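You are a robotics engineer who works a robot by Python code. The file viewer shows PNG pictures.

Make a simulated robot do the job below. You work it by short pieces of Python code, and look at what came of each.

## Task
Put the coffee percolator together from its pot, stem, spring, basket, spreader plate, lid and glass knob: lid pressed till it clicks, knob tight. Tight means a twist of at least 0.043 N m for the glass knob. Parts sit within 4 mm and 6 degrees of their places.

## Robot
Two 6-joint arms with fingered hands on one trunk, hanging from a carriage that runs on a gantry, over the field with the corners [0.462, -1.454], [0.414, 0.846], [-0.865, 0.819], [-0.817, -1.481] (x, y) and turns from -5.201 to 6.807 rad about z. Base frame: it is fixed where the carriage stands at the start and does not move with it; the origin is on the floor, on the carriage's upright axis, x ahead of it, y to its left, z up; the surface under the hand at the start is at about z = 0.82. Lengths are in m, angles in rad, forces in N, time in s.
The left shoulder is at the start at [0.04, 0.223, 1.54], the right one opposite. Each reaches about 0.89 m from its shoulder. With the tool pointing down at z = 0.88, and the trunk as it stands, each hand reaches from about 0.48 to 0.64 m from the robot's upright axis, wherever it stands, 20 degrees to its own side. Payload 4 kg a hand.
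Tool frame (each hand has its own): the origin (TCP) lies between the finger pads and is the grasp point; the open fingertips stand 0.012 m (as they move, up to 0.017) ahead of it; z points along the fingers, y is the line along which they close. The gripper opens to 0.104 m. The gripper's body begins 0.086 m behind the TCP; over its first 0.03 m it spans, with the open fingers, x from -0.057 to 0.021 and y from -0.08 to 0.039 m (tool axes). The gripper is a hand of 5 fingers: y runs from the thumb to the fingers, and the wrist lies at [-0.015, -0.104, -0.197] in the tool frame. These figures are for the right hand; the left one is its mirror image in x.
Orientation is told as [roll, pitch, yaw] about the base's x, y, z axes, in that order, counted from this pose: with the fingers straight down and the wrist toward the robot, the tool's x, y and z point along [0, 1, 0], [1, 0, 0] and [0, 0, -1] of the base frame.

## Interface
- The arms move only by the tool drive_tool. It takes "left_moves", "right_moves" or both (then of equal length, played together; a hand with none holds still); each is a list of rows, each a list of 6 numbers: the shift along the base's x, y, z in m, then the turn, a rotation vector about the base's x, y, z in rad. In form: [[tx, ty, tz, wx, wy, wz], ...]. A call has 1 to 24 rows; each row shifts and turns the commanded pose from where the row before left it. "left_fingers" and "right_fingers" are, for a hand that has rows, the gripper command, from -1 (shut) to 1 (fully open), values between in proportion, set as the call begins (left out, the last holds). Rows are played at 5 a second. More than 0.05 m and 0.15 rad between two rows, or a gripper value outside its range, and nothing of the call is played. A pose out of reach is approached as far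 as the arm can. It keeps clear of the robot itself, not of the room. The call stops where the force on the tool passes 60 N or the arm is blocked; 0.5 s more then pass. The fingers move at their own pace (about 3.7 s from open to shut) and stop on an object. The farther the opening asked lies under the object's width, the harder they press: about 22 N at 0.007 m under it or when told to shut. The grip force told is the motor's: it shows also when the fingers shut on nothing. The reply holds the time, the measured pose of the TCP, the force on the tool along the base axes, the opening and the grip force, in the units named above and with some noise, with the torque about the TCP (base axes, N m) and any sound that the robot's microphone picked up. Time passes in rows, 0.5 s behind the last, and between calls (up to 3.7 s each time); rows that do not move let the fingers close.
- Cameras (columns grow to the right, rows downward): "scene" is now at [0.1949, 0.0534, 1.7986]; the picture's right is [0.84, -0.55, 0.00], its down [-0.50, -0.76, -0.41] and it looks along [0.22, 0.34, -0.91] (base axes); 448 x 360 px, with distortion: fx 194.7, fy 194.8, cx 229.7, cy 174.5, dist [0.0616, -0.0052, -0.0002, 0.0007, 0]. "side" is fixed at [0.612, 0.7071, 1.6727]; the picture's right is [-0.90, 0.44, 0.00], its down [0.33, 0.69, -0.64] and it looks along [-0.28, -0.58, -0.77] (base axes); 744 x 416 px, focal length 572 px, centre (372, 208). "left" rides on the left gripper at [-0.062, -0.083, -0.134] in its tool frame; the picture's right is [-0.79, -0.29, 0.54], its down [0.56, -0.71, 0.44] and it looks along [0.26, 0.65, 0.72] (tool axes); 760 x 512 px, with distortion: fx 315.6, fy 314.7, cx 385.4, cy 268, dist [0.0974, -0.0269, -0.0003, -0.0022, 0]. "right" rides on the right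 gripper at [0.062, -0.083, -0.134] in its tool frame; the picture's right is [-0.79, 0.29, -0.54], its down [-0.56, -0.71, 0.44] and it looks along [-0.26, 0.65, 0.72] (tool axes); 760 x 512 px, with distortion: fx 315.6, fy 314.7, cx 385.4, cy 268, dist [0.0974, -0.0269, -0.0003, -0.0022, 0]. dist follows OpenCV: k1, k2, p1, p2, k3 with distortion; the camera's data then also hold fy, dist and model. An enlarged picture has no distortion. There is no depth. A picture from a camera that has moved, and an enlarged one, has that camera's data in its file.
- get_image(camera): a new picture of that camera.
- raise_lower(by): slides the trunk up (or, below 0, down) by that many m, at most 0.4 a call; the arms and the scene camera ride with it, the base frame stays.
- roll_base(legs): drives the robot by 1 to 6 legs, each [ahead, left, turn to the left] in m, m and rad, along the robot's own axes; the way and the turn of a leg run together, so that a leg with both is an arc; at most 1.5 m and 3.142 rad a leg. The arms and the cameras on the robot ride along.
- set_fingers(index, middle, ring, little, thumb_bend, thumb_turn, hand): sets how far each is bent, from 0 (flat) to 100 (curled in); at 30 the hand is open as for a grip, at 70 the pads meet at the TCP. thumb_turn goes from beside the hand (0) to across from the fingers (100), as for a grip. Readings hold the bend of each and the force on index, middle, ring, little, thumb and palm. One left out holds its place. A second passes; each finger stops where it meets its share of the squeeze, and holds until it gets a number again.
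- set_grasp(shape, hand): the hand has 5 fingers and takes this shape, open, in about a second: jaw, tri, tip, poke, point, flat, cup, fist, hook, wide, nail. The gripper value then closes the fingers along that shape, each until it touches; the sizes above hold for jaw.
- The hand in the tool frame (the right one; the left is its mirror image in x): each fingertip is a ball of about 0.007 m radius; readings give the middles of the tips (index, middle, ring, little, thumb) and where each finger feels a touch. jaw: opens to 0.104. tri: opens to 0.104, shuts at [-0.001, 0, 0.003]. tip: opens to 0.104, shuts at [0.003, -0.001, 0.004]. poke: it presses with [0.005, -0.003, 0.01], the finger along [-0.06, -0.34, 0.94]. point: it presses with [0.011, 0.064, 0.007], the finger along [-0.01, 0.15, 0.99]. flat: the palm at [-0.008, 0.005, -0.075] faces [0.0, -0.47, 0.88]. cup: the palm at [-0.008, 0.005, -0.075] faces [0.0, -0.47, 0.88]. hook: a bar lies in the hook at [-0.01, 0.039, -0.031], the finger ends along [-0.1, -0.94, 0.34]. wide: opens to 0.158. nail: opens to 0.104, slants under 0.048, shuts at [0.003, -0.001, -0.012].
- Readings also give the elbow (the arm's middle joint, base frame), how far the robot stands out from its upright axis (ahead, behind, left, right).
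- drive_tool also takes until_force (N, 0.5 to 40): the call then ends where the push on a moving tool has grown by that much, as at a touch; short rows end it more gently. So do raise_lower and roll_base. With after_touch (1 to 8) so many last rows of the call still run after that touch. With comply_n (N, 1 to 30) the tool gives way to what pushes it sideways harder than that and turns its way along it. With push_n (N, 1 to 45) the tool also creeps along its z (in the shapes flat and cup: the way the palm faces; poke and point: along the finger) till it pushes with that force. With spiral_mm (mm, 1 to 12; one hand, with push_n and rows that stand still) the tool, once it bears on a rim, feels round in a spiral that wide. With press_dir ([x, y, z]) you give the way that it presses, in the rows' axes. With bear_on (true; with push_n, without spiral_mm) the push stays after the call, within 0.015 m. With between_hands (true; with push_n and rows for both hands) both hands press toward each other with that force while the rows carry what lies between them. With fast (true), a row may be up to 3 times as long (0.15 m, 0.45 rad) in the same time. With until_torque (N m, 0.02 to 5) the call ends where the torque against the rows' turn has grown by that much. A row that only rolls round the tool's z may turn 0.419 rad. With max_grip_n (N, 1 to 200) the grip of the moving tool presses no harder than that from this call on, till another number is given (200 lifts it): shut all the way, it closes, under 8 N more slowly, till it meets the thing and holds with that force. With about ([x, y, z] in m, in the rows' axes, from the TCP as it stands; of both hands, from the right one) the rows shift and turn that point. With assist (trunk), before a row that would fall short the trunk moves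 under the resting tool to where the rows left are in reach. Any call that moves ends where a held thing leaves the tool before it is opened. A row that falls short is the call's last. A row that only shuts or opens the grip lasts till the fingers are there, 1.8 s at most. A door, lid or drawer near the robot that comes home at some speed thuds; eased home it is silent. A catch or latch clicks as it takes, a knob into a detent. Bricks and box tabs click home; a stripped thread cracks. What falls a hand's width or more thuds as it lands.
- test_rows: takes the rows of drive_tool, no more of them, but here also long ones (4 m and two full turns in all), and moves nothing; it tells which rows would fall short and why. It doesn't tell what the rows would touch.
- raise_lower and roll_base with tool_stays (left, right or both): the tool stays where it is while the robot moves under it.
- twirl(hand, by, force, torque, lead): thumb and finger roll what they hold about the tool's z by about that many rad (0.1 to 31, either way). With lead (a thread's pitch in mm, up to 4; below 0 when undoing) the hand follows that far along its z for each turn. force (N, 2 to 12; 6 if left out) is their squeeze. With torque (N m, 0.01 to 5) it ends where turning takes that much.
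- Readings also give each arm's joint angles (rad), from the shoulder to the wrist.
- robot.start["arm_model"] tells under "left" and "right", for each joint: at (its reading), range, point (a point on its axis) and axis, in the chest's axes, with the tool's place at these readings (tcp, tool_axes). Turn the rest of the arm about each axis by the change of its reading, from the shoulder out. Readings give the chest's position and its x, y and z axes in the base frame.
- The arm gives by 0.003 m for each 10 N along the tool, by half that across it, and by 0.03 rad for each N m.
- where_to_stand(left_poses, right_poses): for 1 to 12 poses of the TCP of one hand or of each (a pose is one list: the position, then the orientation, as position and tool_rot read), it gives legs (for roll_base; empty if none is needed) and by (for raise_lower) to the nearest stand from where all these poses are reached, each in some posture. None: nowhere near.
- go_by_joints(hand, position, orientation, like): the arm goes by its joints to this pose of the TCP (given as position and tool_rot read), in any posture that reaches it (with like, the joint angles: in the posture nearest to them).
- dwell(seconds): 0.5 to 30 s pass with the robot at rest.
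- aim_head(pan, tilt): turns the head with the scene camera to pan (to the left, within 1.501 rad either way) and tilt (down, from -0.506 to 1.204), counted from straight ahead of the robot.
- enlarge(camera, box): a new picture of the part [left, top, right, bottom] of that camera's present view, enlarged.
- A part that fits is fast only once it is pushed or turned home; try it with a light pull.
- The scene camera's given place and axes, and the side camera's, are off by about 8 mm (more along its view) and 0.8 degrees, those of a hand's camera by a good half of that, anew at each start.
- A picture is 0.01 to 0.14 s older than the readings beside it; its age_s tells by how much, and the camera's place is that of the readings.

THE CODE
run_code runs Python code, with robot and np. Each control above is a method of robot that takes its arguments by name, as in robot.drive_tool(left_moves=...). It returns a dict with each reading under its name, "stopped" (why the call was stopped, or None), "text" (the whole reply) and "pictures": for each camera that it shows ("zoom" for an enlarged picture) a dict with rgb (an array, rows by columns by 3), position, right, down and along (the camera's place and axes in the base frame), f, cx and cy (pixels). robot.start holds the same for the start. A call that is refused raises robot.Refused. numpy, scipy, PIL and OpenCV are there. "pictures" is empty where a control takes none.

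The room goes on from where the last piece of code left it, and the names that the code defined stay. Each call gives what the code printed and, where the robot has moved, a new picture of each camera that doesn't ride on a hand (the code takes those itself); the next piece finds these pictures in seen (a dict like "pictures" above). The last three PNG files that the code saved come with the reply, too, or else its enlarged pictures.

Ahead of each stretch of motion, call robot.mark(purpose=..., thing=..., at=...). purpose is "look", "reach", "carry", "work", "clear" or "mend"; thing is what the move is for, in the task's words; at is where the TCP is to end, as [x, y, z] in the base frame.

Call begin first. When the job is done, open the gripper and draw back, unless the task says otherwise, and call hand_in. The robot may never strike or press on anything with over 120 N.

Request:
begin()

```text
The code runs in /workdir/runs/start0.
time_s: 0.0
left_position: [0.3747, 0.5029, 1.0876]
left_tool_rot: [-0.002, 0.0, 0.0]
left_force: [0.1, 0.0, -0.2]
left_moment: [-0.01, 0.01, -0.01]
left_opening: 0.1037
left_grasp_force: 0.2
left_shape: jaw
left_bend: [30.0, 30.0, 30.0, 30.0, 30.0, 98.0]
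left_finger forces: [0.0, 0.0, 0.0, 0.1, 0.1, 0.1]
left_fingertips: [[-0.0116, 0.0586, 0.0029], [0.0094, 0.0593, 0.0037], [0.031, 0.059, 0.0003], [0.055, 0.0551, -0.0179], [-0.0005, -0.059, 0.0021]]
left_joint angles: [-0.703, 1.232, 0.0, 1.923, 0.475, -0.473, 0.796]
left_elbow: [-0.0105, 0.5471, 1.4328]
right_position: [0.6221, 0.0259, 0.9808]
right_tool_rot: [0.0, 0.0, 0.001]
right_force: [0.0, 0.0, 0.0]
right_moment: [-0.02, 0.01, 0.01]
right_opening: 0.1038
right_grasp_force: 0.1
right_shape: jaw
right_bend: [30.0, 30.0, 30.0, 30.0, 30.0, 98.0]
right_finger forces: [0.0, 0.0, 0.1, 0.1, 0.0, 0.0]
right_fingertips: [[0.0109, 0.058, 0.0031], [-0.0103, 0.059, 0.0039], [-0.0308, 0.0589, -0.0004], [-0.0552, 0.055, -0.0183], [-0.0006, -0.0588, 0.0017]]
right_joint angles: [0.583, -0.3, 0.0, 0.752, 2.688, 0.74, -2.815]
right_elbow: [0.2423, -0.1217, 1.2831]
trunk travel left (down, up): [-0.793, 0.007]
robot x, y, heading: [-0.0036, -0.0009, 0.001]
stands out: [0.698, 0.094, 0.621, 0.292]
chest position: [-0.0002, 0.0011, 1.5402]
chest axes: [[1.0, 0.0, 0.0], [0.0, 1.0, 0.0], [0.0, 0.0, 1.0]]
head pan, tilt: [0.991, 1.152]
at 0 s; pictures: scene, side
```

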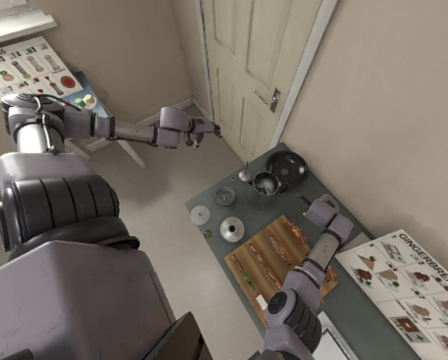

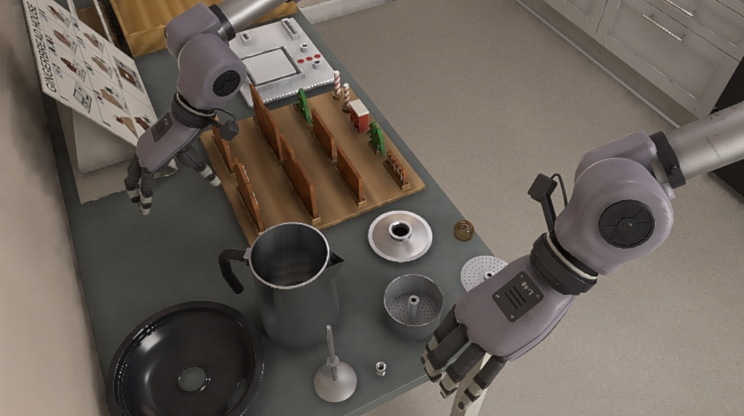

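```python
from PIL import Image
import cv2, json
print(robot.start.keys())
print(robot.start['arm_model'])
def save(p,name,scale=1):
    im=Image.fromarray(p['rgb'])
    if scale!=1: im=im.resize((int(im.width*scale),int(im.height*scale)),Image.LANCZOS)
    im.save(name)
def info(p): return {k:v for k,v in p.items() if k!='rgb'}
for c,p in robot.start['pictures'].items(): print(c,info(p),p['rgb'].shape)
r=robot.enlarge(camera='side',box=[200,190,530,416]); z1=r['pictures']['zoom']; print(info(z1),z1['rgb'].shape); save(z1,'a.png')
r=robot.enlarge(camera='scene',box=[180,140,320,260]); z2=r['pictures']['zoom']; print(info(z2),z2['rgb'].shape); save(z2,'b.png')
print(r['text'])
```

```text
dict_keys(['stopped', 'text', 'time_s', 'left_position', 'left_tool_rot', 'left_force', 'left_moment', 'left_opening', 'left_grasp_force', 'left_shape', 'left_bend', 'left_finger forces', 'left_fingertips', 'left_joint angles', 'left_elbow', 'right_position', 'right_tool_rot', 'right_force', 'right_moment', 'right_opening', 'right_grasp_force', 'right_shape', 'right_bend', 'right_finger forces', 'right_fingertips', 'right_joint angles', 'right_elbow', 'trunk travel left (down, up)', 'robot x, y, heading', 'stands out', 'chest position', 'chest axes', 'head pan, tilt', 'pictures', 'arm_model'])
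{'left': {'at': [-0.70267, 1.23185, 0.0, 1.92283, 0.47456, -0.47298, 0.79517], 'range': [[-1.15192, 2.96706], [-0.40143, 2.56563], [0.0, 0.0], [0.03491, 2.51327], [-2.86234, 2.86234], [-2.00713, 2.00713], [-3.00197, 3.00197]], 'point': [[0.04, 0.1523, 0.0], [0.04, 0.223, 0.0], [0.0178, 0.3204, -0.0262], [-0.0108, 0.5475, -0.1068], [0.0692, 0.5422, -0.1721], [0.2709, 0.5177, -0.2543], [0.304, 0.5177, -0.2982]], 'axis': [[0.0, -1.0, 0.0], [0.7632, 0.0, -0.6462], [0.0, 0.0, 0.0], [-0.6095, -0.3324, -0.7198], [-0.7904, 0.3252, 0.5191], [-0.5702, -0.7002, -0.4296], [-0.6017, -0.0001, 0.7987]], 'slides': [False, False, False, False, False, False, False], 'tcp': [0.3753, 0.5027, -0.4515], 'tool_axes': [[0.0, 1.0, 0.0001], [1.0, 0.0, -0.0001], [-0.0001, 0.0001, -1.0]]}, 'right': {'at': [0.58364, -0.3002, 0.0, 0.75241, 2.68851, 0.73932, -2.81574], 'range': [[-1.15192, 2.96706], [-0.40143, 2.56563], [0.0, 0.0], [0.03491, 2.51327], [-2.86234, 2.86234], [-2.00713, 2.00713], [-3.00197, 3.00197]], 'point': [[0.04, -0.1524, 0.0], [0.04, -0.223, 0.0], [0.0943, -0.1925, -0.0823], [0.2464, -0.1212, -0.2576], [0.3332, -0.0937, -0.3066], [0.5177, 0.0109, -0.3618], [0.5508, 0.0109, -0.4057]], 'axis': [[0.0, -1.0, 0.0], [-0.8345, 0.0, -0.551], [0.0, 0.0, 0.0], [0.163, -0.9553, -0.2468], [0.9546, 0.2159, -0.2054], [-0.2557, 0.9474, -0.1927], [0.6023, 0.0003, -0.7982]], 'slides': [False, False, False, False, False, False, False], 'tcp': [0.6223, 0.0259, -0.559], 'tool_axes': [[-0.0003, 1.0, 0.0001], [1.0, 0.0003, 0.0006], [0.0006, 0.0001, -1.0]]}}
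scene {'position': array([0.1949, 0.0534, 1.7986]), 'right': array([ 0.8372, -0.5469,  0.    ]), 'down': array([-0.4994, -0.7646, -0.4075]), 'along': array([ 0.2228,  0.3412, -0.9132]), 'f': 194.7, 'cx': 229.7, 'cy': 174.5, 'fy': 194.8, 'dist': array([ 0.0616, -0.0052, -0.0002,  0.0007,  0.    ]), 'model': 'radial', 'age_s': 0.047} (360, 448, 3)
right {'position': array([0.5399, 0.0882, 1.1143]), 'right': array([ 0.289 , -0.7891,  0.5421]), 'down': array([-0.7066, -0.5579, -0.4352]), 'along': array([ 0.6459, -0.2573, -0.7188]), 'f': 315.6, 'cx': 385.4, 'cy': 268.0, 'fy': 314.7, 'dist': array([ 0.0974, -0.0269, -0.0003, -0.0022,  0.    ]), 'model': 'radial', 'age_s': 0.032} (512, 760, 3)
left {'position': array([0.2936, 0.4424, 1.224 ]), 'right': array([-0.2907, -0.7882, -0.5424]), 'down': array([-0.7057,  0.5595, -0.4348]), 'along': array([ 0.6461,  0.2563, -0.7189]), 'f': 315.6, 'cx': 385.4, 'cy': 268.0, 'fy': 314.7, 'dist': array([ 0.0974, -0.0269, -0.0003, -0.0022,  0.    ]), 'model': 'radial', 'age_s': 0.033} (512, 760, 3)
side {'position': array([0.612 , 0.7071, 1.6727]), 'right': array([-0.9  ,  0.436,  0.   ]), 'down': array([ 0.3342,  0.6899, -0.6421]), 'along': array([-0.2799, -0.5779, -0.7666]), 'f': 571.5, 'cx': 372.0, 'cy': 208.0, 'age_s': 0.036} (416, 744, 3)
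{'position': array([0.612 , 0.7071, 1.6727]), 'right': array([-0.9  ,  0.436,  0.   ]), 'down': array([ 0.3342,  0.6899, -0.6421]), 'along': array([-0.2799, -0.5779, -0.7666]), 'f': 1051.9, 'cx': 384.9, 'cy': 33.1, 'age_s': 0.036} (416, 744, 3)
{'position': array([0.1949, 0.0534, 1.7986]), 'right': array([ 0.8372, -0.5469,  0.    ]), 'down': array([-0.4994, -0.7646, -0.4075]), 'along': array([ 0.2228,  0.3412, -0.9132]), 'f': 587.5, 'cx': 164.3, 'cy': 103.6, 'age_s': 0.047} (358, 448, 3)
3.02 times; it has an f, cx and cy of its own
at 0 s; pictures: a.png, b.png
```

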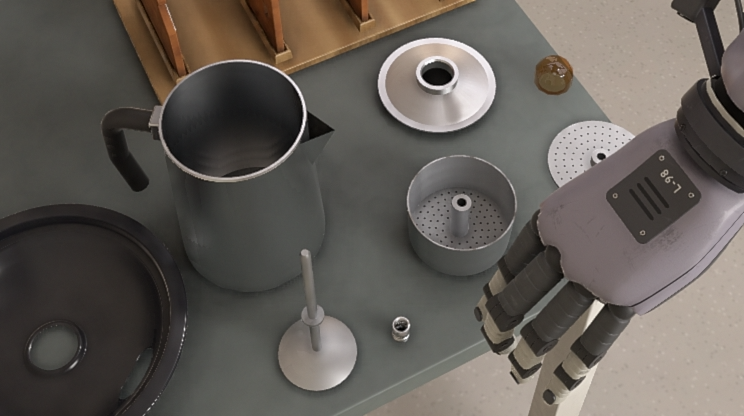

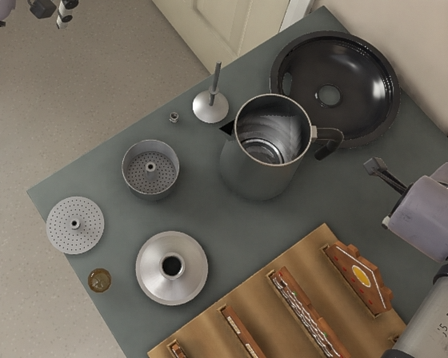

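```python
L0=robot.get_image(camera='left')['pictures']['left']; R0=robot.get_image(camera='right')['pictures']['right']
save(L0,'a.png',1.5); save(R0,'b.png',1.5)
```

```text
at 0 s; pictures: a.png, b.png
```

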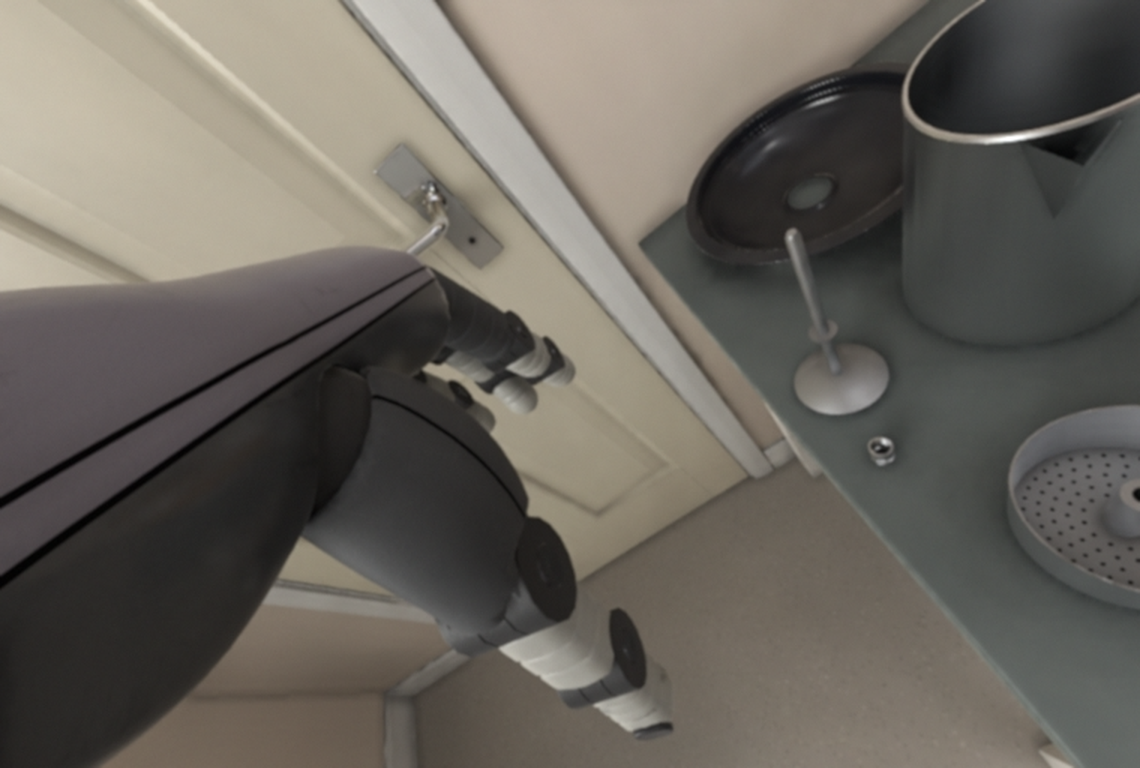

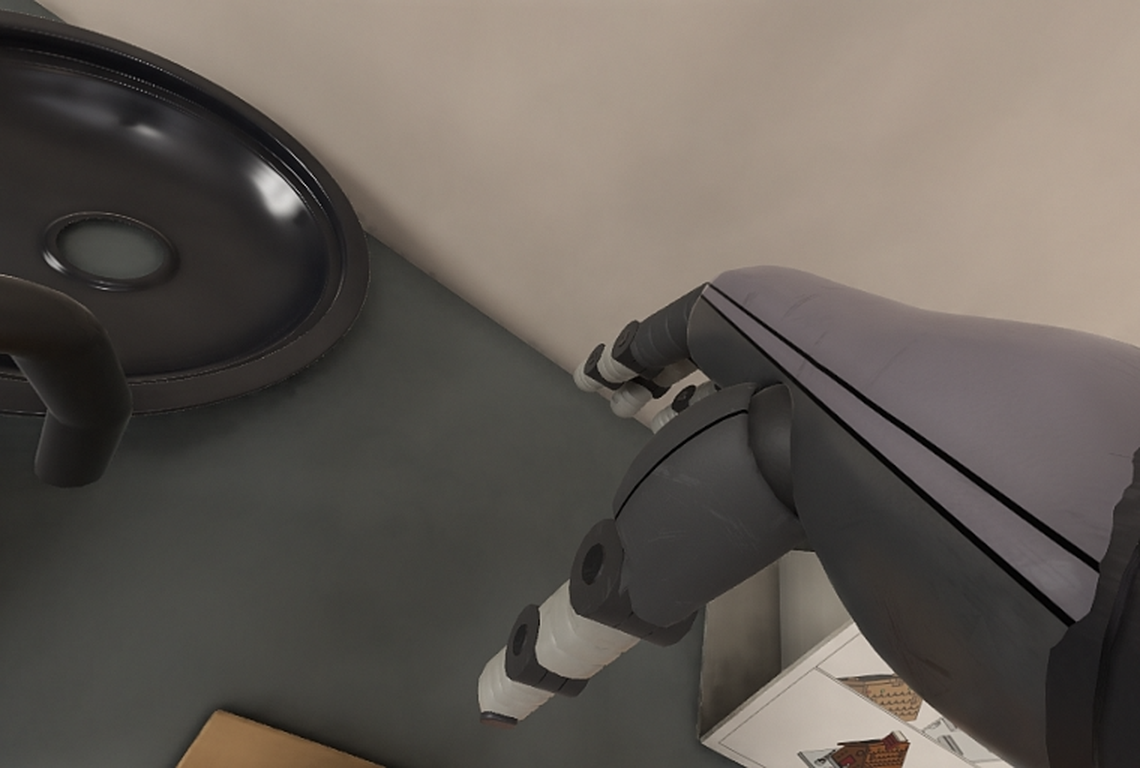

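```python
def zoom(cam,box):
    return robot.enlarge(camera=cam,box=[int(b) for b in box])['pictures']['zoom']
Z={}
Z['s_stem']=zoom('side',[280,315,440,410]); save(Z['s_stem'],'a.png',1.5)
Z['s_lid']=zoom('side',[360,200,490,272]); save(Z['s_lid'],'b.png',1.5)
Z['s_bask']=zoom('side',[372,250,522,345]); save(Z['s_bask'],'c.png',1.5)
for k in Z: print(k,info(Z[k]),Z[k]['rgb'].shape)
```

```text
s_stem {'position': array([0.612 , 0.7071, 1.6727]), 'right': array([-0.9  ,  0.436,  0.   ]), 'down': array([ 0.3342,  0.6899, -0.6421]), 'along': array([-0.2799, -0.5779, -0.7666]), 'f': 2502.5, 'cx': 424.5, 'cy': -468.5, 'age_s': 0.036} (416, 744, 3)
s_lid {'position': array([0.612 , 0.7071, 1.6727]), 'right': array([-0.9  ,  0.436,  0.   ]), 'down': array([ 0.3342,  0.6899, -0.6421]), 'along': array([-0.2799, -0.5779, -0.7666]), 'f': 3270.6, 'cx': 68.7, 'cy': 47.8, 'age_s': 0.036} (416, 744, 3)
s_bask {'position': array([0.612 , 0.7071, 1.6727]), 'right': array([-0.9  ,  0.436,  0.   ]), 'down': array([ 0.3342,  0.6899, -0.6421]), 'along': array([-0.2799, -0.5779, -0.7666]), 'f': 2502.5, 'cx': 43.6, 'cy': -183.9, 'age_s': 0.036} (416, 744, 3)
at 0 s; pictures: a.png, b.png, c.png
```

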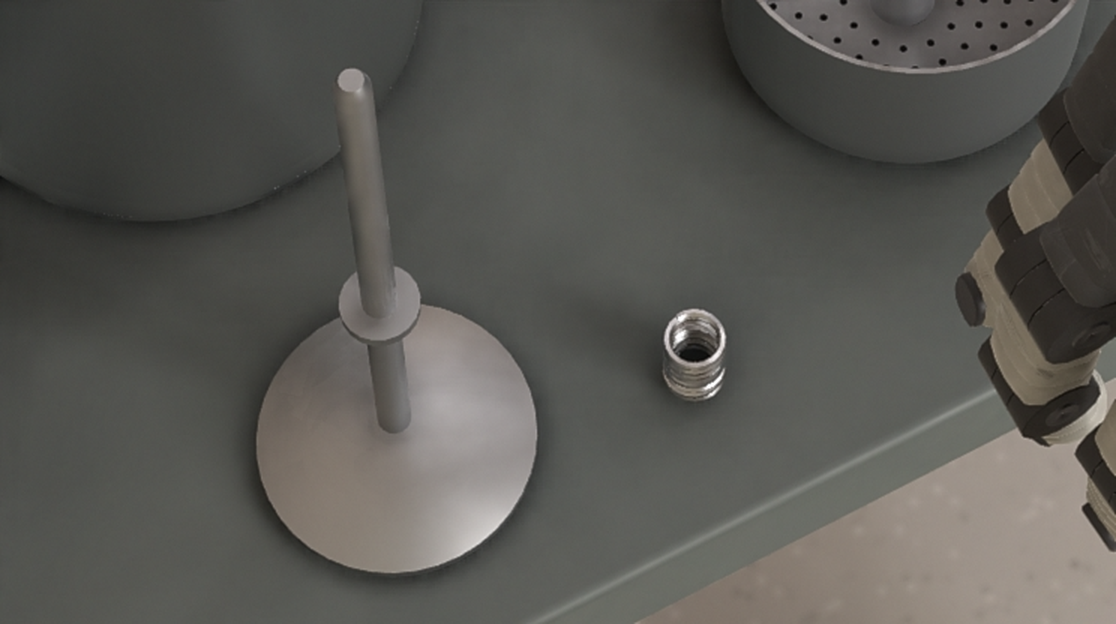

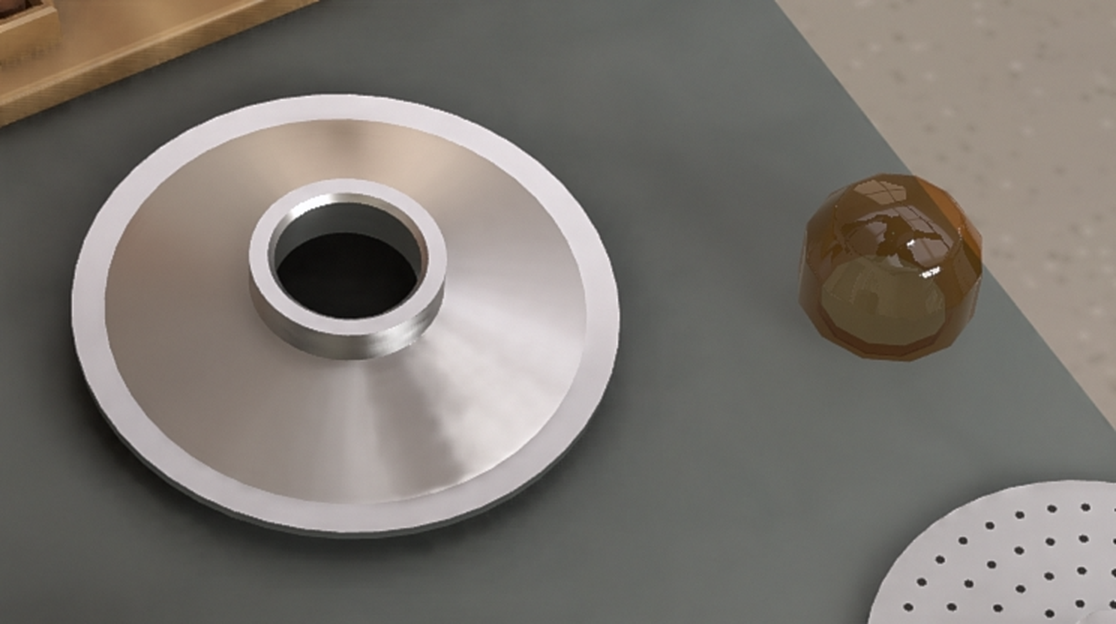

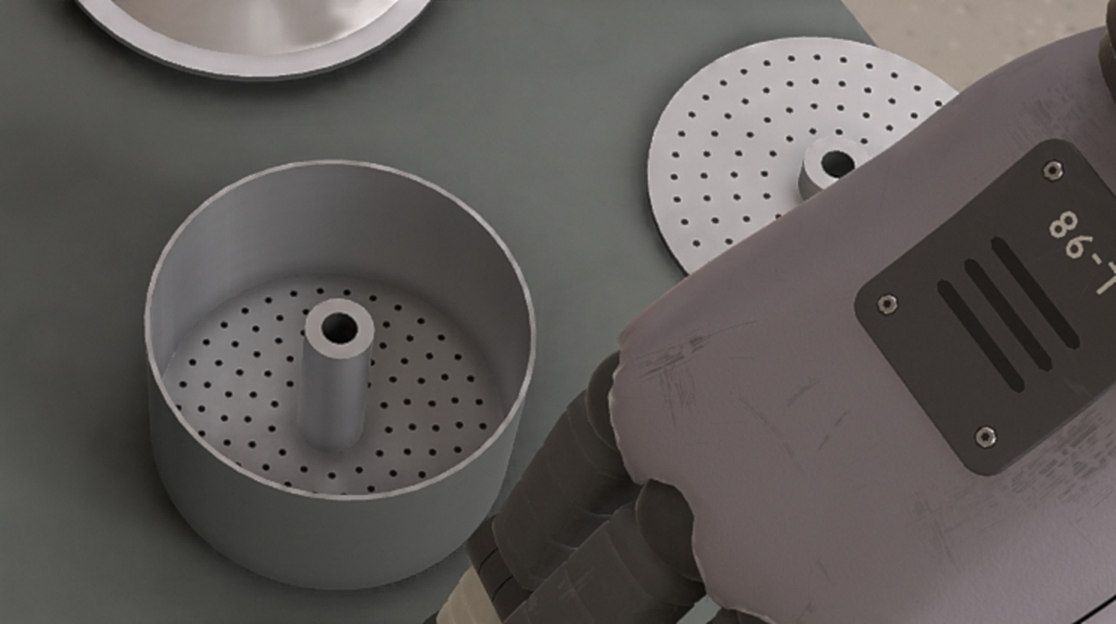

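```python
Z['h_stem']=zoom('scene',[220,152,295,212]); save(Z['h_stem'],'a.png',2.5)
Z['h_lid']=zoom('scene',[183,195,258,255]); save(Z['h_lid'],'b.png',2.5)
Z['h_bask']=zoom('scene',[183,168,258,228]); save(Z['h_bask'],'c.png',2.5)
for k in Z: print(k,info(Z[k]),Z[k]['rgb'].shape)
```

```text
s_stem {'position': array([0.612 , 0.7071, 1.6727]), 'right': array([-0.9  ,  0.436,  0.   ]), 'down': array([ 0.3342,  0.6899, -0.6421]), 'along': array([-0.2799, -0.5779, -0.7666]), 'f': 2502.5, 'cx': 424.5, 'cy': -468.5, 'age_s': 0.036} (416, 744, 3)
s_lid {'position': array([0.612 , 0.7071, 1.6727]), 'right': array([-0.9  ,  0.436,  0.   ]), 'down': array([ 0.3342,  0.6899, -0.6421]), 'along': array([-0.2799, -0.5779, -0.7666]), 'f': 3270.6, 'cx': 68.7, 'cy': 47.8, 'age_s': 0.036} (416, 744, 3)
s_bask {'position': array([0.612 , 0.7071, 1.6727]), 'right': array([-0.9  ,  0.436,  0.   ]), 'down': array([ 0.3342,  0.6899, -0.6421]), 'along': array([-0.2799, -0.5779, -0.7666]), 'f': 2502.5, 'cx': 43.6, 'cy': -183.9, 'age_s': 0.036} (416, 744, 3)
h_stem {'position': array([0.1949, 0.0534, 1.7986]), 'right': array([ 0.8372, -0.5469,  0.    ]), 'down': array([-0.4994, -0.7646, -0.4075]), 'along': array([ 0.2228,  0.3412, -0.9132]), 'f': 1166.5, 'cx': 58.7, 'cy': 134.4, 'age_s': 0.047} (358, 448, 3)
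h_lid {'position': array([0.1949, 0.0534, 1.7986]), 'right': array([ 0.8372, -0.5469,  0.    ]), 'down': array([-0.4994, -0.7646, -0.4075]), 'along': array([ 0.2228,  0.3412, -0.9132]), 'f': 1167.1, 'cx': 278.6, 'cy': -120.7, 'age_s': 0.047} (358, 448, 3)
h_bask {'position': array([0.1949, 0.0534, 1.7986]), 'right': array([ 0.8372, -0.5469,  0.    ]), 'down': array([-0.4994, -0.7646, -0.4075]), 'along': array([ 0.2228,  0.3412, -0.9132]), 'f': 1165.9, 'cx': 278.8, 'cy': 39.2, 'age_s': 0.047} (358, 448, 3)
at 0 s; pictures: a.png, b.png, c.png
```

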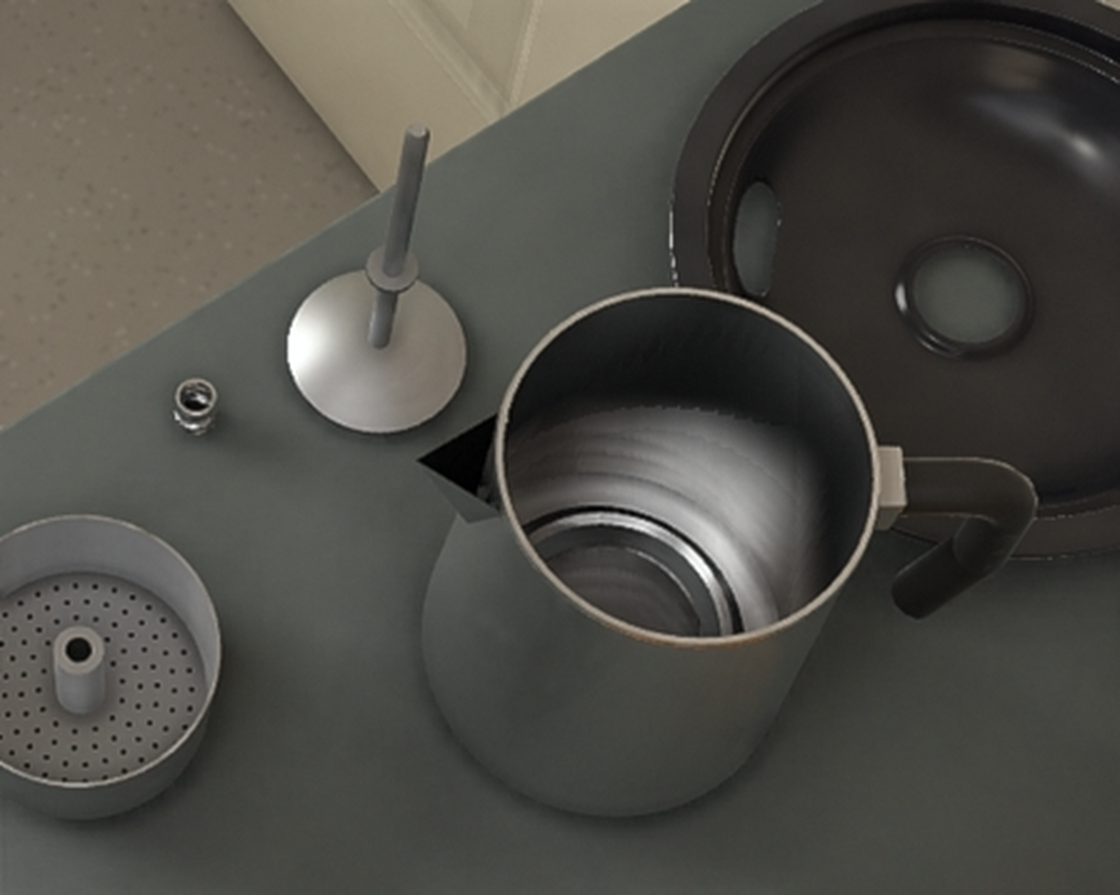

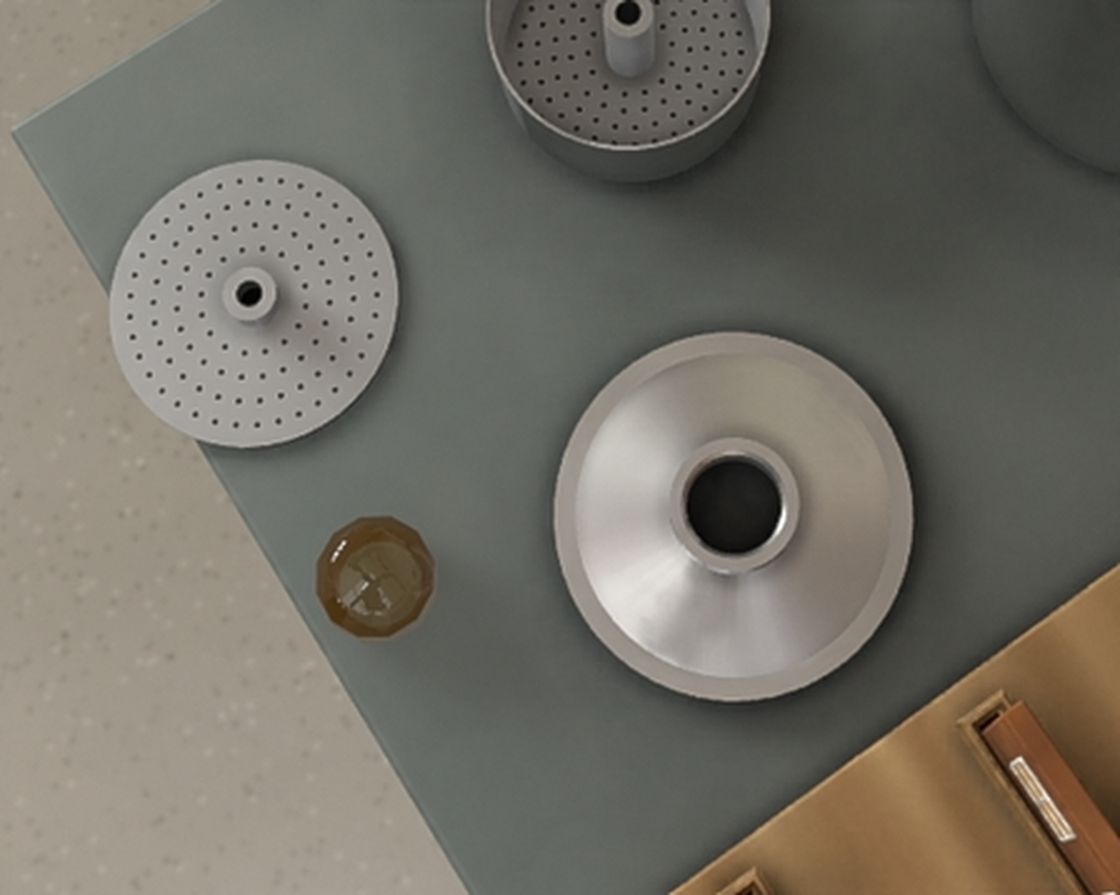

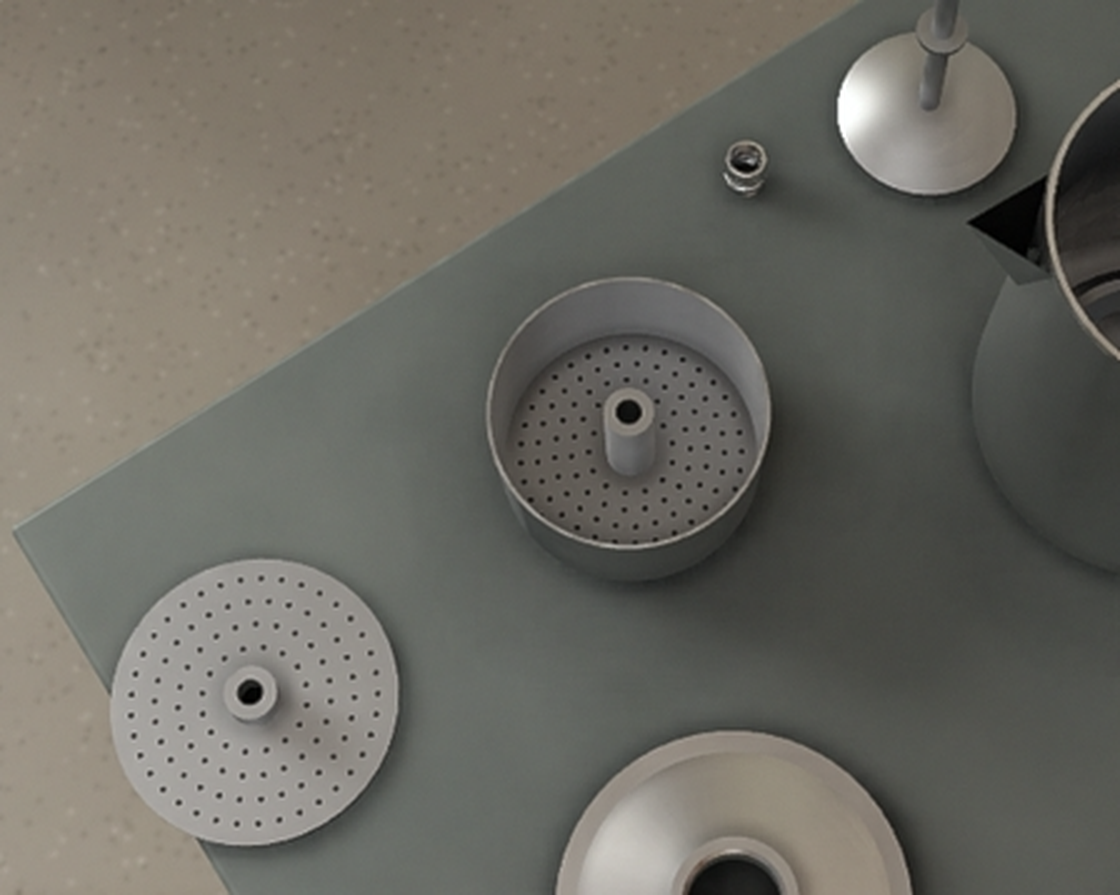

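```python
Z['l_stem']=zoom('left',[440,140,700,320]); save(Z['l_stem'],'a.png',1.5)
Z['l_spr']=zoom('left',[524,250,650,335]); save(Z['l_spr'],'b.png',1.5)
Z['s_pot']=zoom('side',[180,212,430,352]); save(Z['s_pot'],'c.png',1.5)
```

```text
at 0 s; pictures: a.png, b.png, c.png
```

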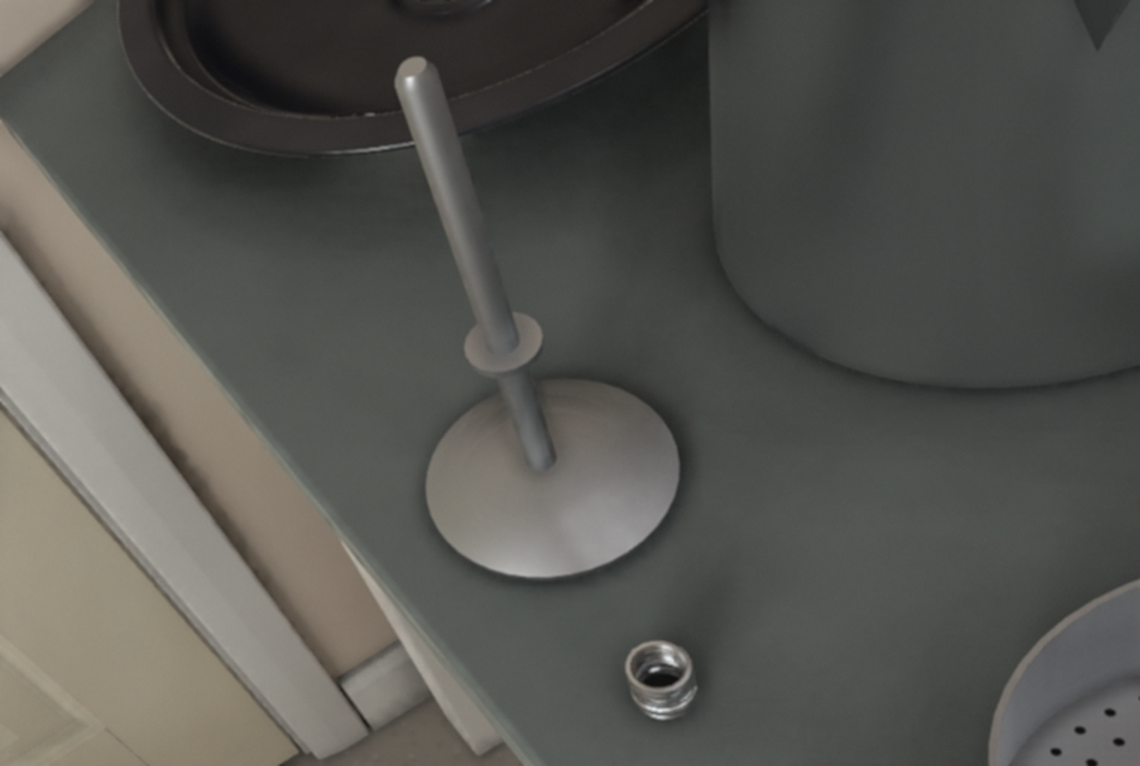

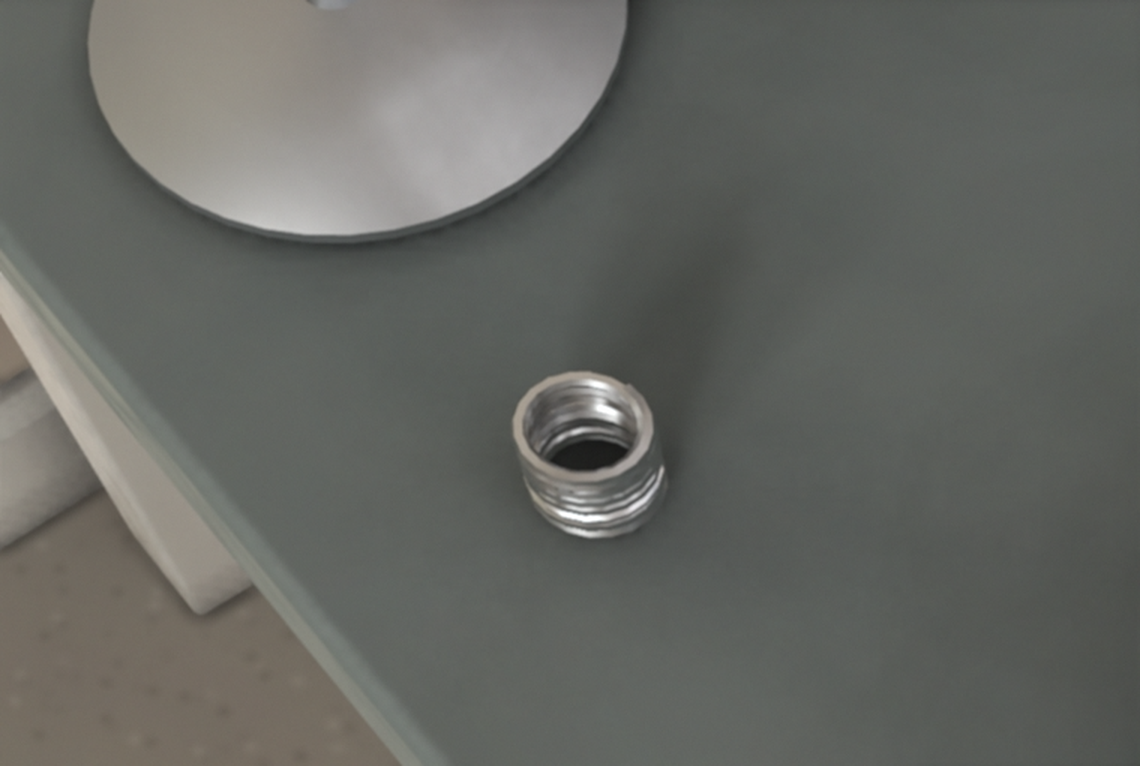

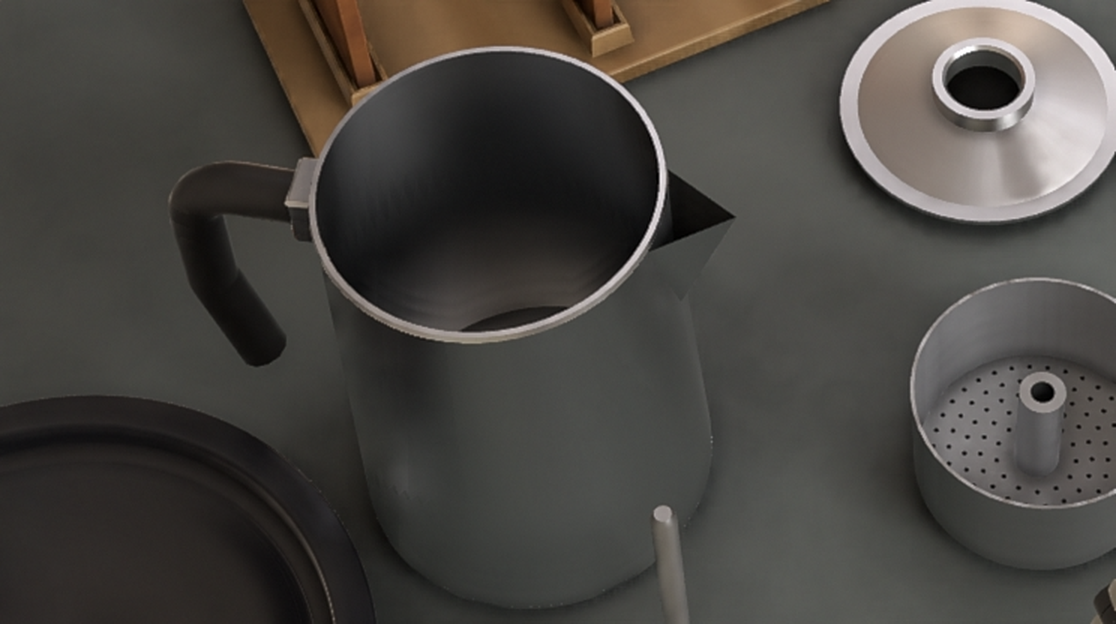

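```python
from scipy.spatial.transform import Rotation as Rot
from scipy.optimize import least_squares
np.set_printoptions(precision=4,suppress=True,linewidth=160)
def Rm(p): return np.array([p['right'],p['down'],p['along']]).T
def ray(p,u,v,s=1):
    u=u/s; v=v/s
    x=(u-p['cx'])/p['f']; y=(v-p['cy'])/p.get('fy',p['f'])
    if 'dist' in p:
        q=cv2.undistortPoints(np.array([[[x,y]]],float),np.eye(3),np.array(p['dist'])); x,y=q[0,0]
    d=Rm(p)@np.array([x,y,1]); return np.array(p['position']),d/np.linalg.norm(d)
def tri(rs):
    A=np.zeros((3,3));b=np.zeros(3)
    for o,d in rs:
        M=np.eye(3)-np.outer(d,d);A+=M;b+=M@o
    X=np.linalg.solve(A,b)
    return X,[round(1000*np.linalg.norm(np.cross(X-o,d)),1) for o,d in rs]
obs={'stemtip':[('s_stem',351,80,1.5),('h_stem',417,132,2.5),('l_stem',413,67,1.5)],
'collar':[('s_stem',380,302,1.5),('h_stem',392,269,2.5),('l_stem',503.5,343,1.5)],
'spring':[('s_stem',694.5,336,1.5),('h_stem',195.5,398,2.5),('l_stem',658.5,666,1.5)],
'foot':[('s_stem',397,437,1.5),('h_stem',377,351,2.5),('l_stem',553,478,1.5)],
'bask':[('s_bask',339.5,328,1.5),('h_bask',629,411,2.5)],
'spread':[('s_bask',838,164,1.5),('h_bask',250.5,692,2.5)],
'lid':[('s_lid',348,257,1.5),('h_lid',735.5,503,2.5)],
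'knob':[('s_lid',891,262,1.5),('h_lid',376,577,2.5)],
'spout':[('s_pot',735,217,1.5),('h_stem',416,460,2.5)],
'pot':[('s_pot',488,192,1.5),('h_stem',688,467,2.5)]}
for k,o in obs.items(): print(k,*tri([ray(Z[n],u,v,s) for n,u,v,s in o]))
Z['s_lh']=zoom('side',[385,310,560,416]); save(Z['s_lh'],'a.png',1.5)
Z['s_rh']=zoom('side',[100,140,240,220]); save(Z['s_rh'],'b.png',1.5)
Z['h_lh']=zoom('scene',[160,100,235,160]); save(Z['h_lh'],'c.png',2.5)
```

```text
stemtip [0.5026 0.3623 1.0021] [np.float64(4.9), np.float64(5.6), np.float64(2.0)]
collar [0.5023 0.3627 0.901 ] [np.float64(5.0), np.float64(4.9), np.float64(1.6)]
spring [0.4323 0.3779 0.8464] [np.float64(5.1), np.float64(4.1), np.float64(1.6)]
foot [0.5019 0.3627 0.829 ] [np.float64(5.1), np.float64(4.3), np.float64(0.9)]
bask [0.3422 0.3124 0.8791] [np.float64(4.2), np.float64(4.2)]
spread [0.1908 0.3088 0.8462] [np.float64(3.3), np.float64(3.3)]
lid [0.2869 0.1638 0.8586] [np.float64(4.4), np.float64(4.4)]
knob [0.1802 0.2081 0.8487] [np.float64(3.9), np.float64(3.9)]
spout [0.4394 0.273  0.9982] [np.float64(5.2), np.float64(5.2)]
pot [0.5066 0.228  0.9957] [np.float64(5.5), np.float64(5.5)]
at 0 s; pictures: a.png, b.png, c.png
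```

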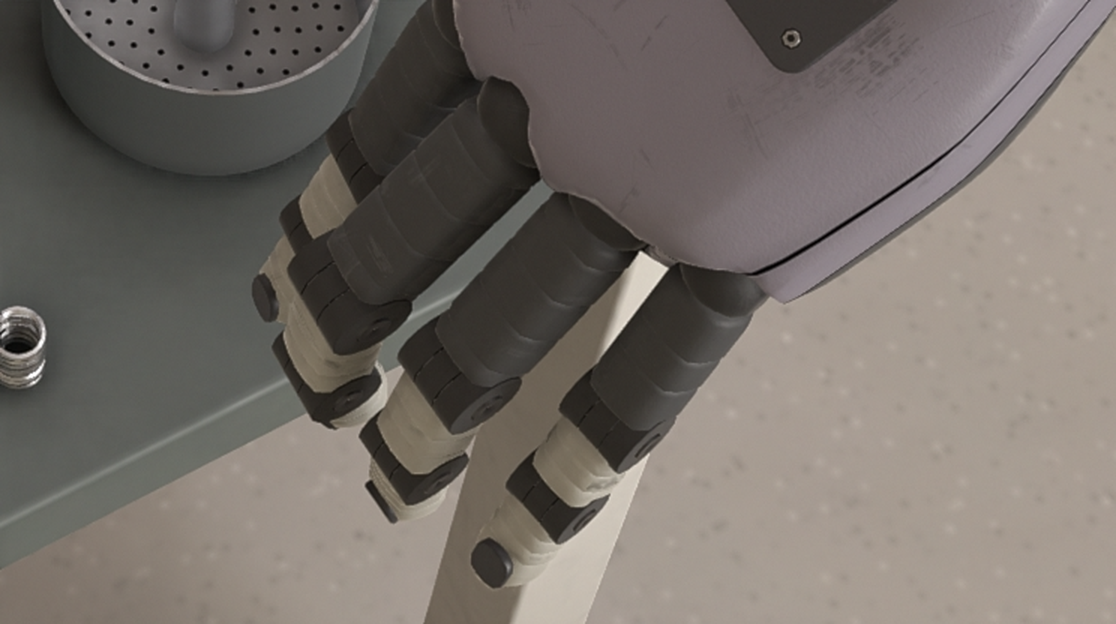

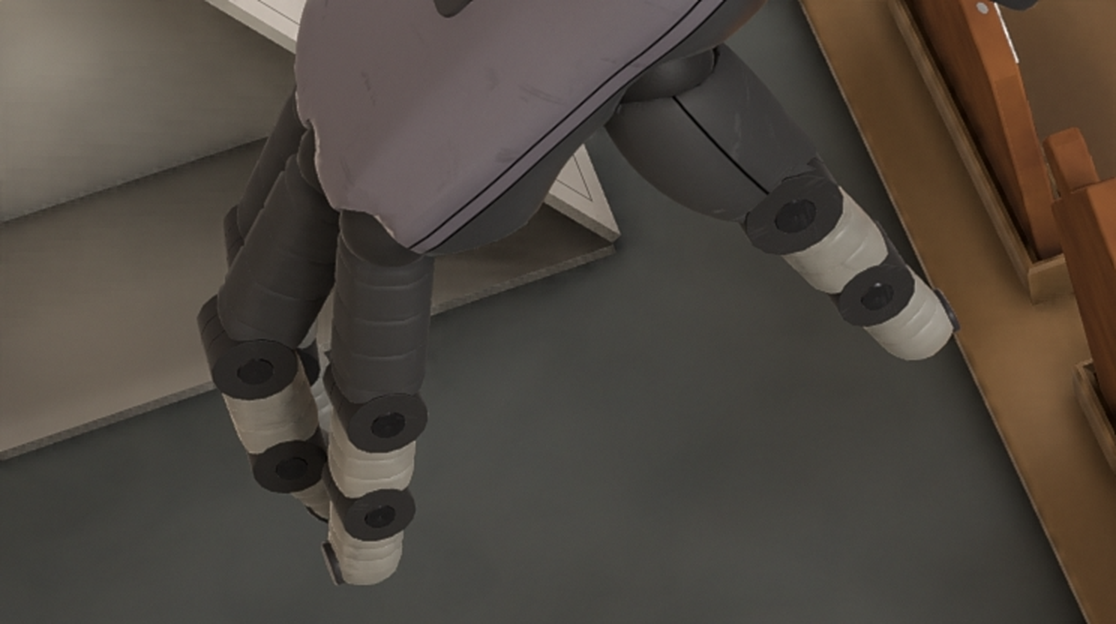

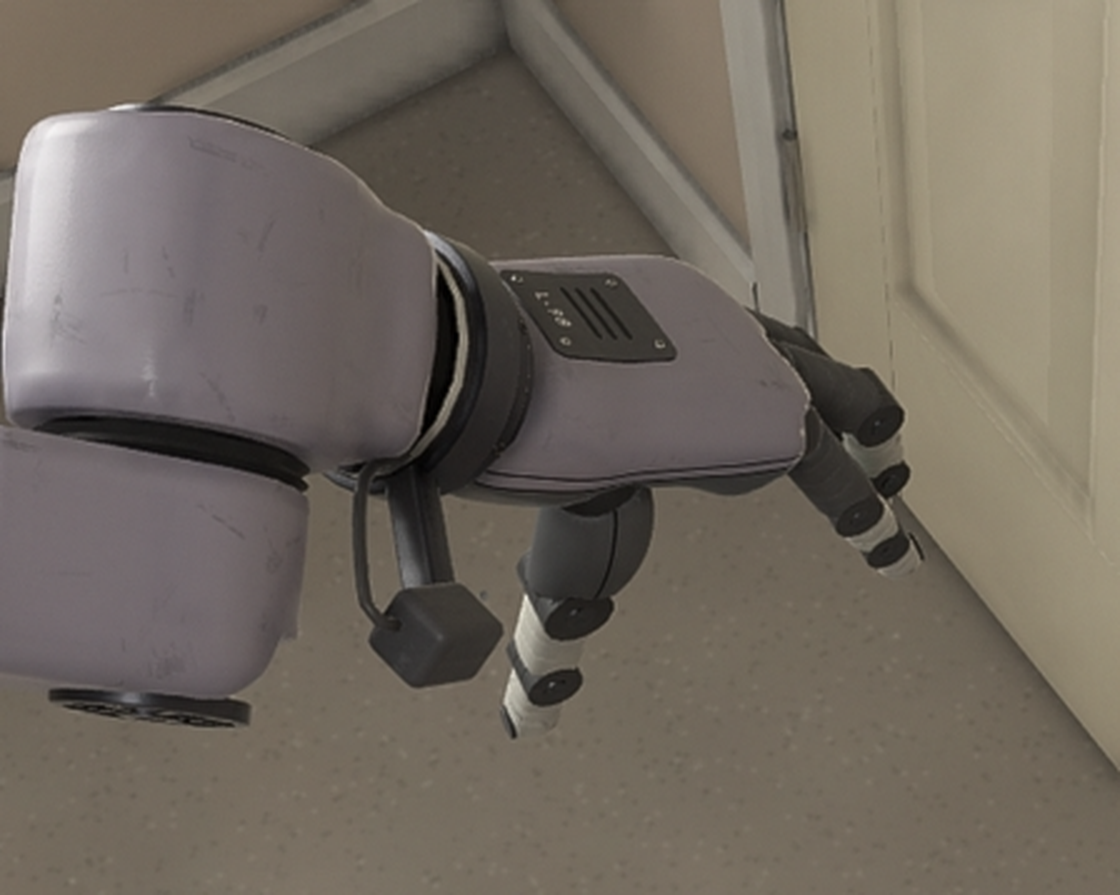

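```python
AM=robot.start['arm_model']
R0t=np.array([[0,1,0],[1,0,0],[0,0,-1]],float).T
def Rtool(rpy): return Rot.from_euler('xyz',rpy).as_matrix()@R0t
def rpy_of(R): return Rot.from_matrix(R@R0t.T).as_euler('xyz')
def rod(a,t):
    K=np.array([[0,-a[2],a[1]],[a[2],0,-a[0]],[-a[1],a[0],0]]); return np.eye(3)+np.sin(t)*K+(1-np.cos(t))*K@K
AMn={h:{k:np.array(v,float) for k,v in AM[h].items()} for h in AM}
IDX=[0,1,3,4,5,6]
def fk(h,q,full=False):
    m=AMn[h]; R=np.eye(3); t=np.zeros(3); pts=[];axs=[]
    for i in IDX:
        a=m['axis'][i]/np.linalg.norm(m['axis'][i]); p=m['point'][i]
        pts.append(R@p+t); axs.append(R@a)
        Ri=rod(a,q[i]-m['at'][i]); t=R@(p-Ri@p)+t; R=R@Ri
    P=R@m['tcp']+t; RR=R@m['tool_axes'].T
    if full: return P,RR,np.array(pts),np.array(axs)
    return P,RR
def ik(h,P,R,q0,it=60):
    q=np.array(q0,float); rg=AMn[h]['range']
    for _ in range(it):
        p,r,pts,axs=fk(h,q,True)
        e=np.r_[P-p,0.3*Rot.from_matrix(R@r.T).as_rotvec()]
        J=np.vstack([np.cross(axs,p-pts).T,0.3*axs.T])
        if np.linalg.norm(e)<1e-5: break
        dq=J.T@np.linalg.solve(J@J.T+1e-5*np.eye(6),e)
        n=np.abs(dq).max()
        if n>0.3: dq*=0.3/n
        q[IDX]+=dq; q=np.clip(q,rg[:,0],rg[:,1])
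    marg=np.minimum(q-rg[:,0],rg[:,1]-q)[IDX].min()
    return q,np.linalg.norm(e),marg,np.linalg.svd(J)[1][-1]
qL0=np.array(robot.start['left_joint angles']); qR0=np.array(robot.start['right_joint angles'])
targets={'stem':(0.502,0.362,0.98),'stemup':(0.502,0.362,1.18),'potup':(0.506,0.228,1.18),'pot':(0.506,0.228,0.96),'spring':(0.432,0.378,0.84),'bask':(0.342,0.312,0.87),'spread':(0.191,0.309,0.84),'lid':(0.287,0.164,0.85),'knob':(0.18,0.208,0.845)}
print(robot.where_to_stand(left_poses=[list(v)+[0,0,0] for v in targets.values()])['text'])
for yaw in (-0.5,-1.0,0.5): print(yaw,robot.where_to_stand(left_poses=[list(v)+[0,0,yaw] for v in targets.values()])['text'])
ch=np.array([0,0,1.54])
for k,v in targets.items():
    s=''
    for yaw in np.arange(-2,1.01,0.25):
        q,e,m,sv=ik('left',np.array(v)-ch,Rtool([0,0,yaw]),qL0)
        s+=('%4.2f/%.3f '%(m,sv) if e<1e-3 else '    --     ')
    print('%7s'%k,s)
```

```text
legs: [[0.0, -0.075, 0.0]]
by: -0.1
-0.5 legs: []
by: -0.2
-1.0 legs: []
by: -0.2
0.5 legs: [[0.0, 0.0, -0.262]]
by: 0.0
   stem     --     0.37/0.028 0.44/0.057 0.56/0.078 0.71/0.095 0.79/0.107 0.76/0.115 0.70/0.121 0.64/0.128 0.57/0.128 0.51/0.123 0.46/0.121 0.42/0.122 
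 stemup     --         --     0.10/0.100 0.27/0.102 0.42/0.101 0.54/0.097 0.56/0.094 0.51/0.093 0.49/0.095 0.46/0.101 0.41/0.111 0.37/0.121 0.31/0.132 
  potup     --         --     0.01/0.119 0.13/0.116 0.22/0.109 0.28/0.104 0.33/0.103 0.33/0.105 0.22/0.111 0.13/0.116 0.06/0.121 0.02/0.127 0.00/0.135 
    pot 0.36/0.035 0.40/0.063 0.49/0.085 0.52/0.103 0.51/0.118 0.48/0.128 0.42/0.132 0.36/0.131 0.30/0.120 0.24/0.107 0.20/0.102 0.17/0.105 0.15/0.109 
 spring     --         --         --         --     0.59/0.030 0.75/0.057 0.73/0.067 0.68/0.070 0.62/0.072 0.56/0.066 0.52/0.058 0.49/0.065 0.46/0.073 
   bask 0.37/0.081 0.49/0.091 0.63/0.100 0.74/0.106 0.73/0.105 0.71/0.099 0.66/0.096 0.58/0.097 0.51/0.094 0.45/0.079 0.40/0.073 0.36/0.081 0.32/0.094 
 spread 0.49/0.118 0.64/0.118 0.77/0.112 0.70/0.101 0.64/0.089 0.58/0.077 0.54/0.070 0.51/0.066 0.50/0.055 0.47/0.018 0.44/0.033 0.39/0.053 0.33/0.072 
    lid 0.35/0.120 0.38/0.128 0.39/0.131 0.39/0.127 0.37/0.120 0.32/0.113 0.26/0.106 0.19/0.090 0.14/0.055 0.12/0.037 0.10/0.050 0.07/0.068 0.04/0.085 
   knob 0.46/0.142 0.50/0.135 0.52/0.126 0.52/0.115 0.50/0.105 0.46/0.096 0.39/0.088 0.31/0.079 0.23/0.042 0.26/0.017 0.22/0.037 0.17/0.056 0.11/0.074
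at 0 s; pictures: scene, side
```

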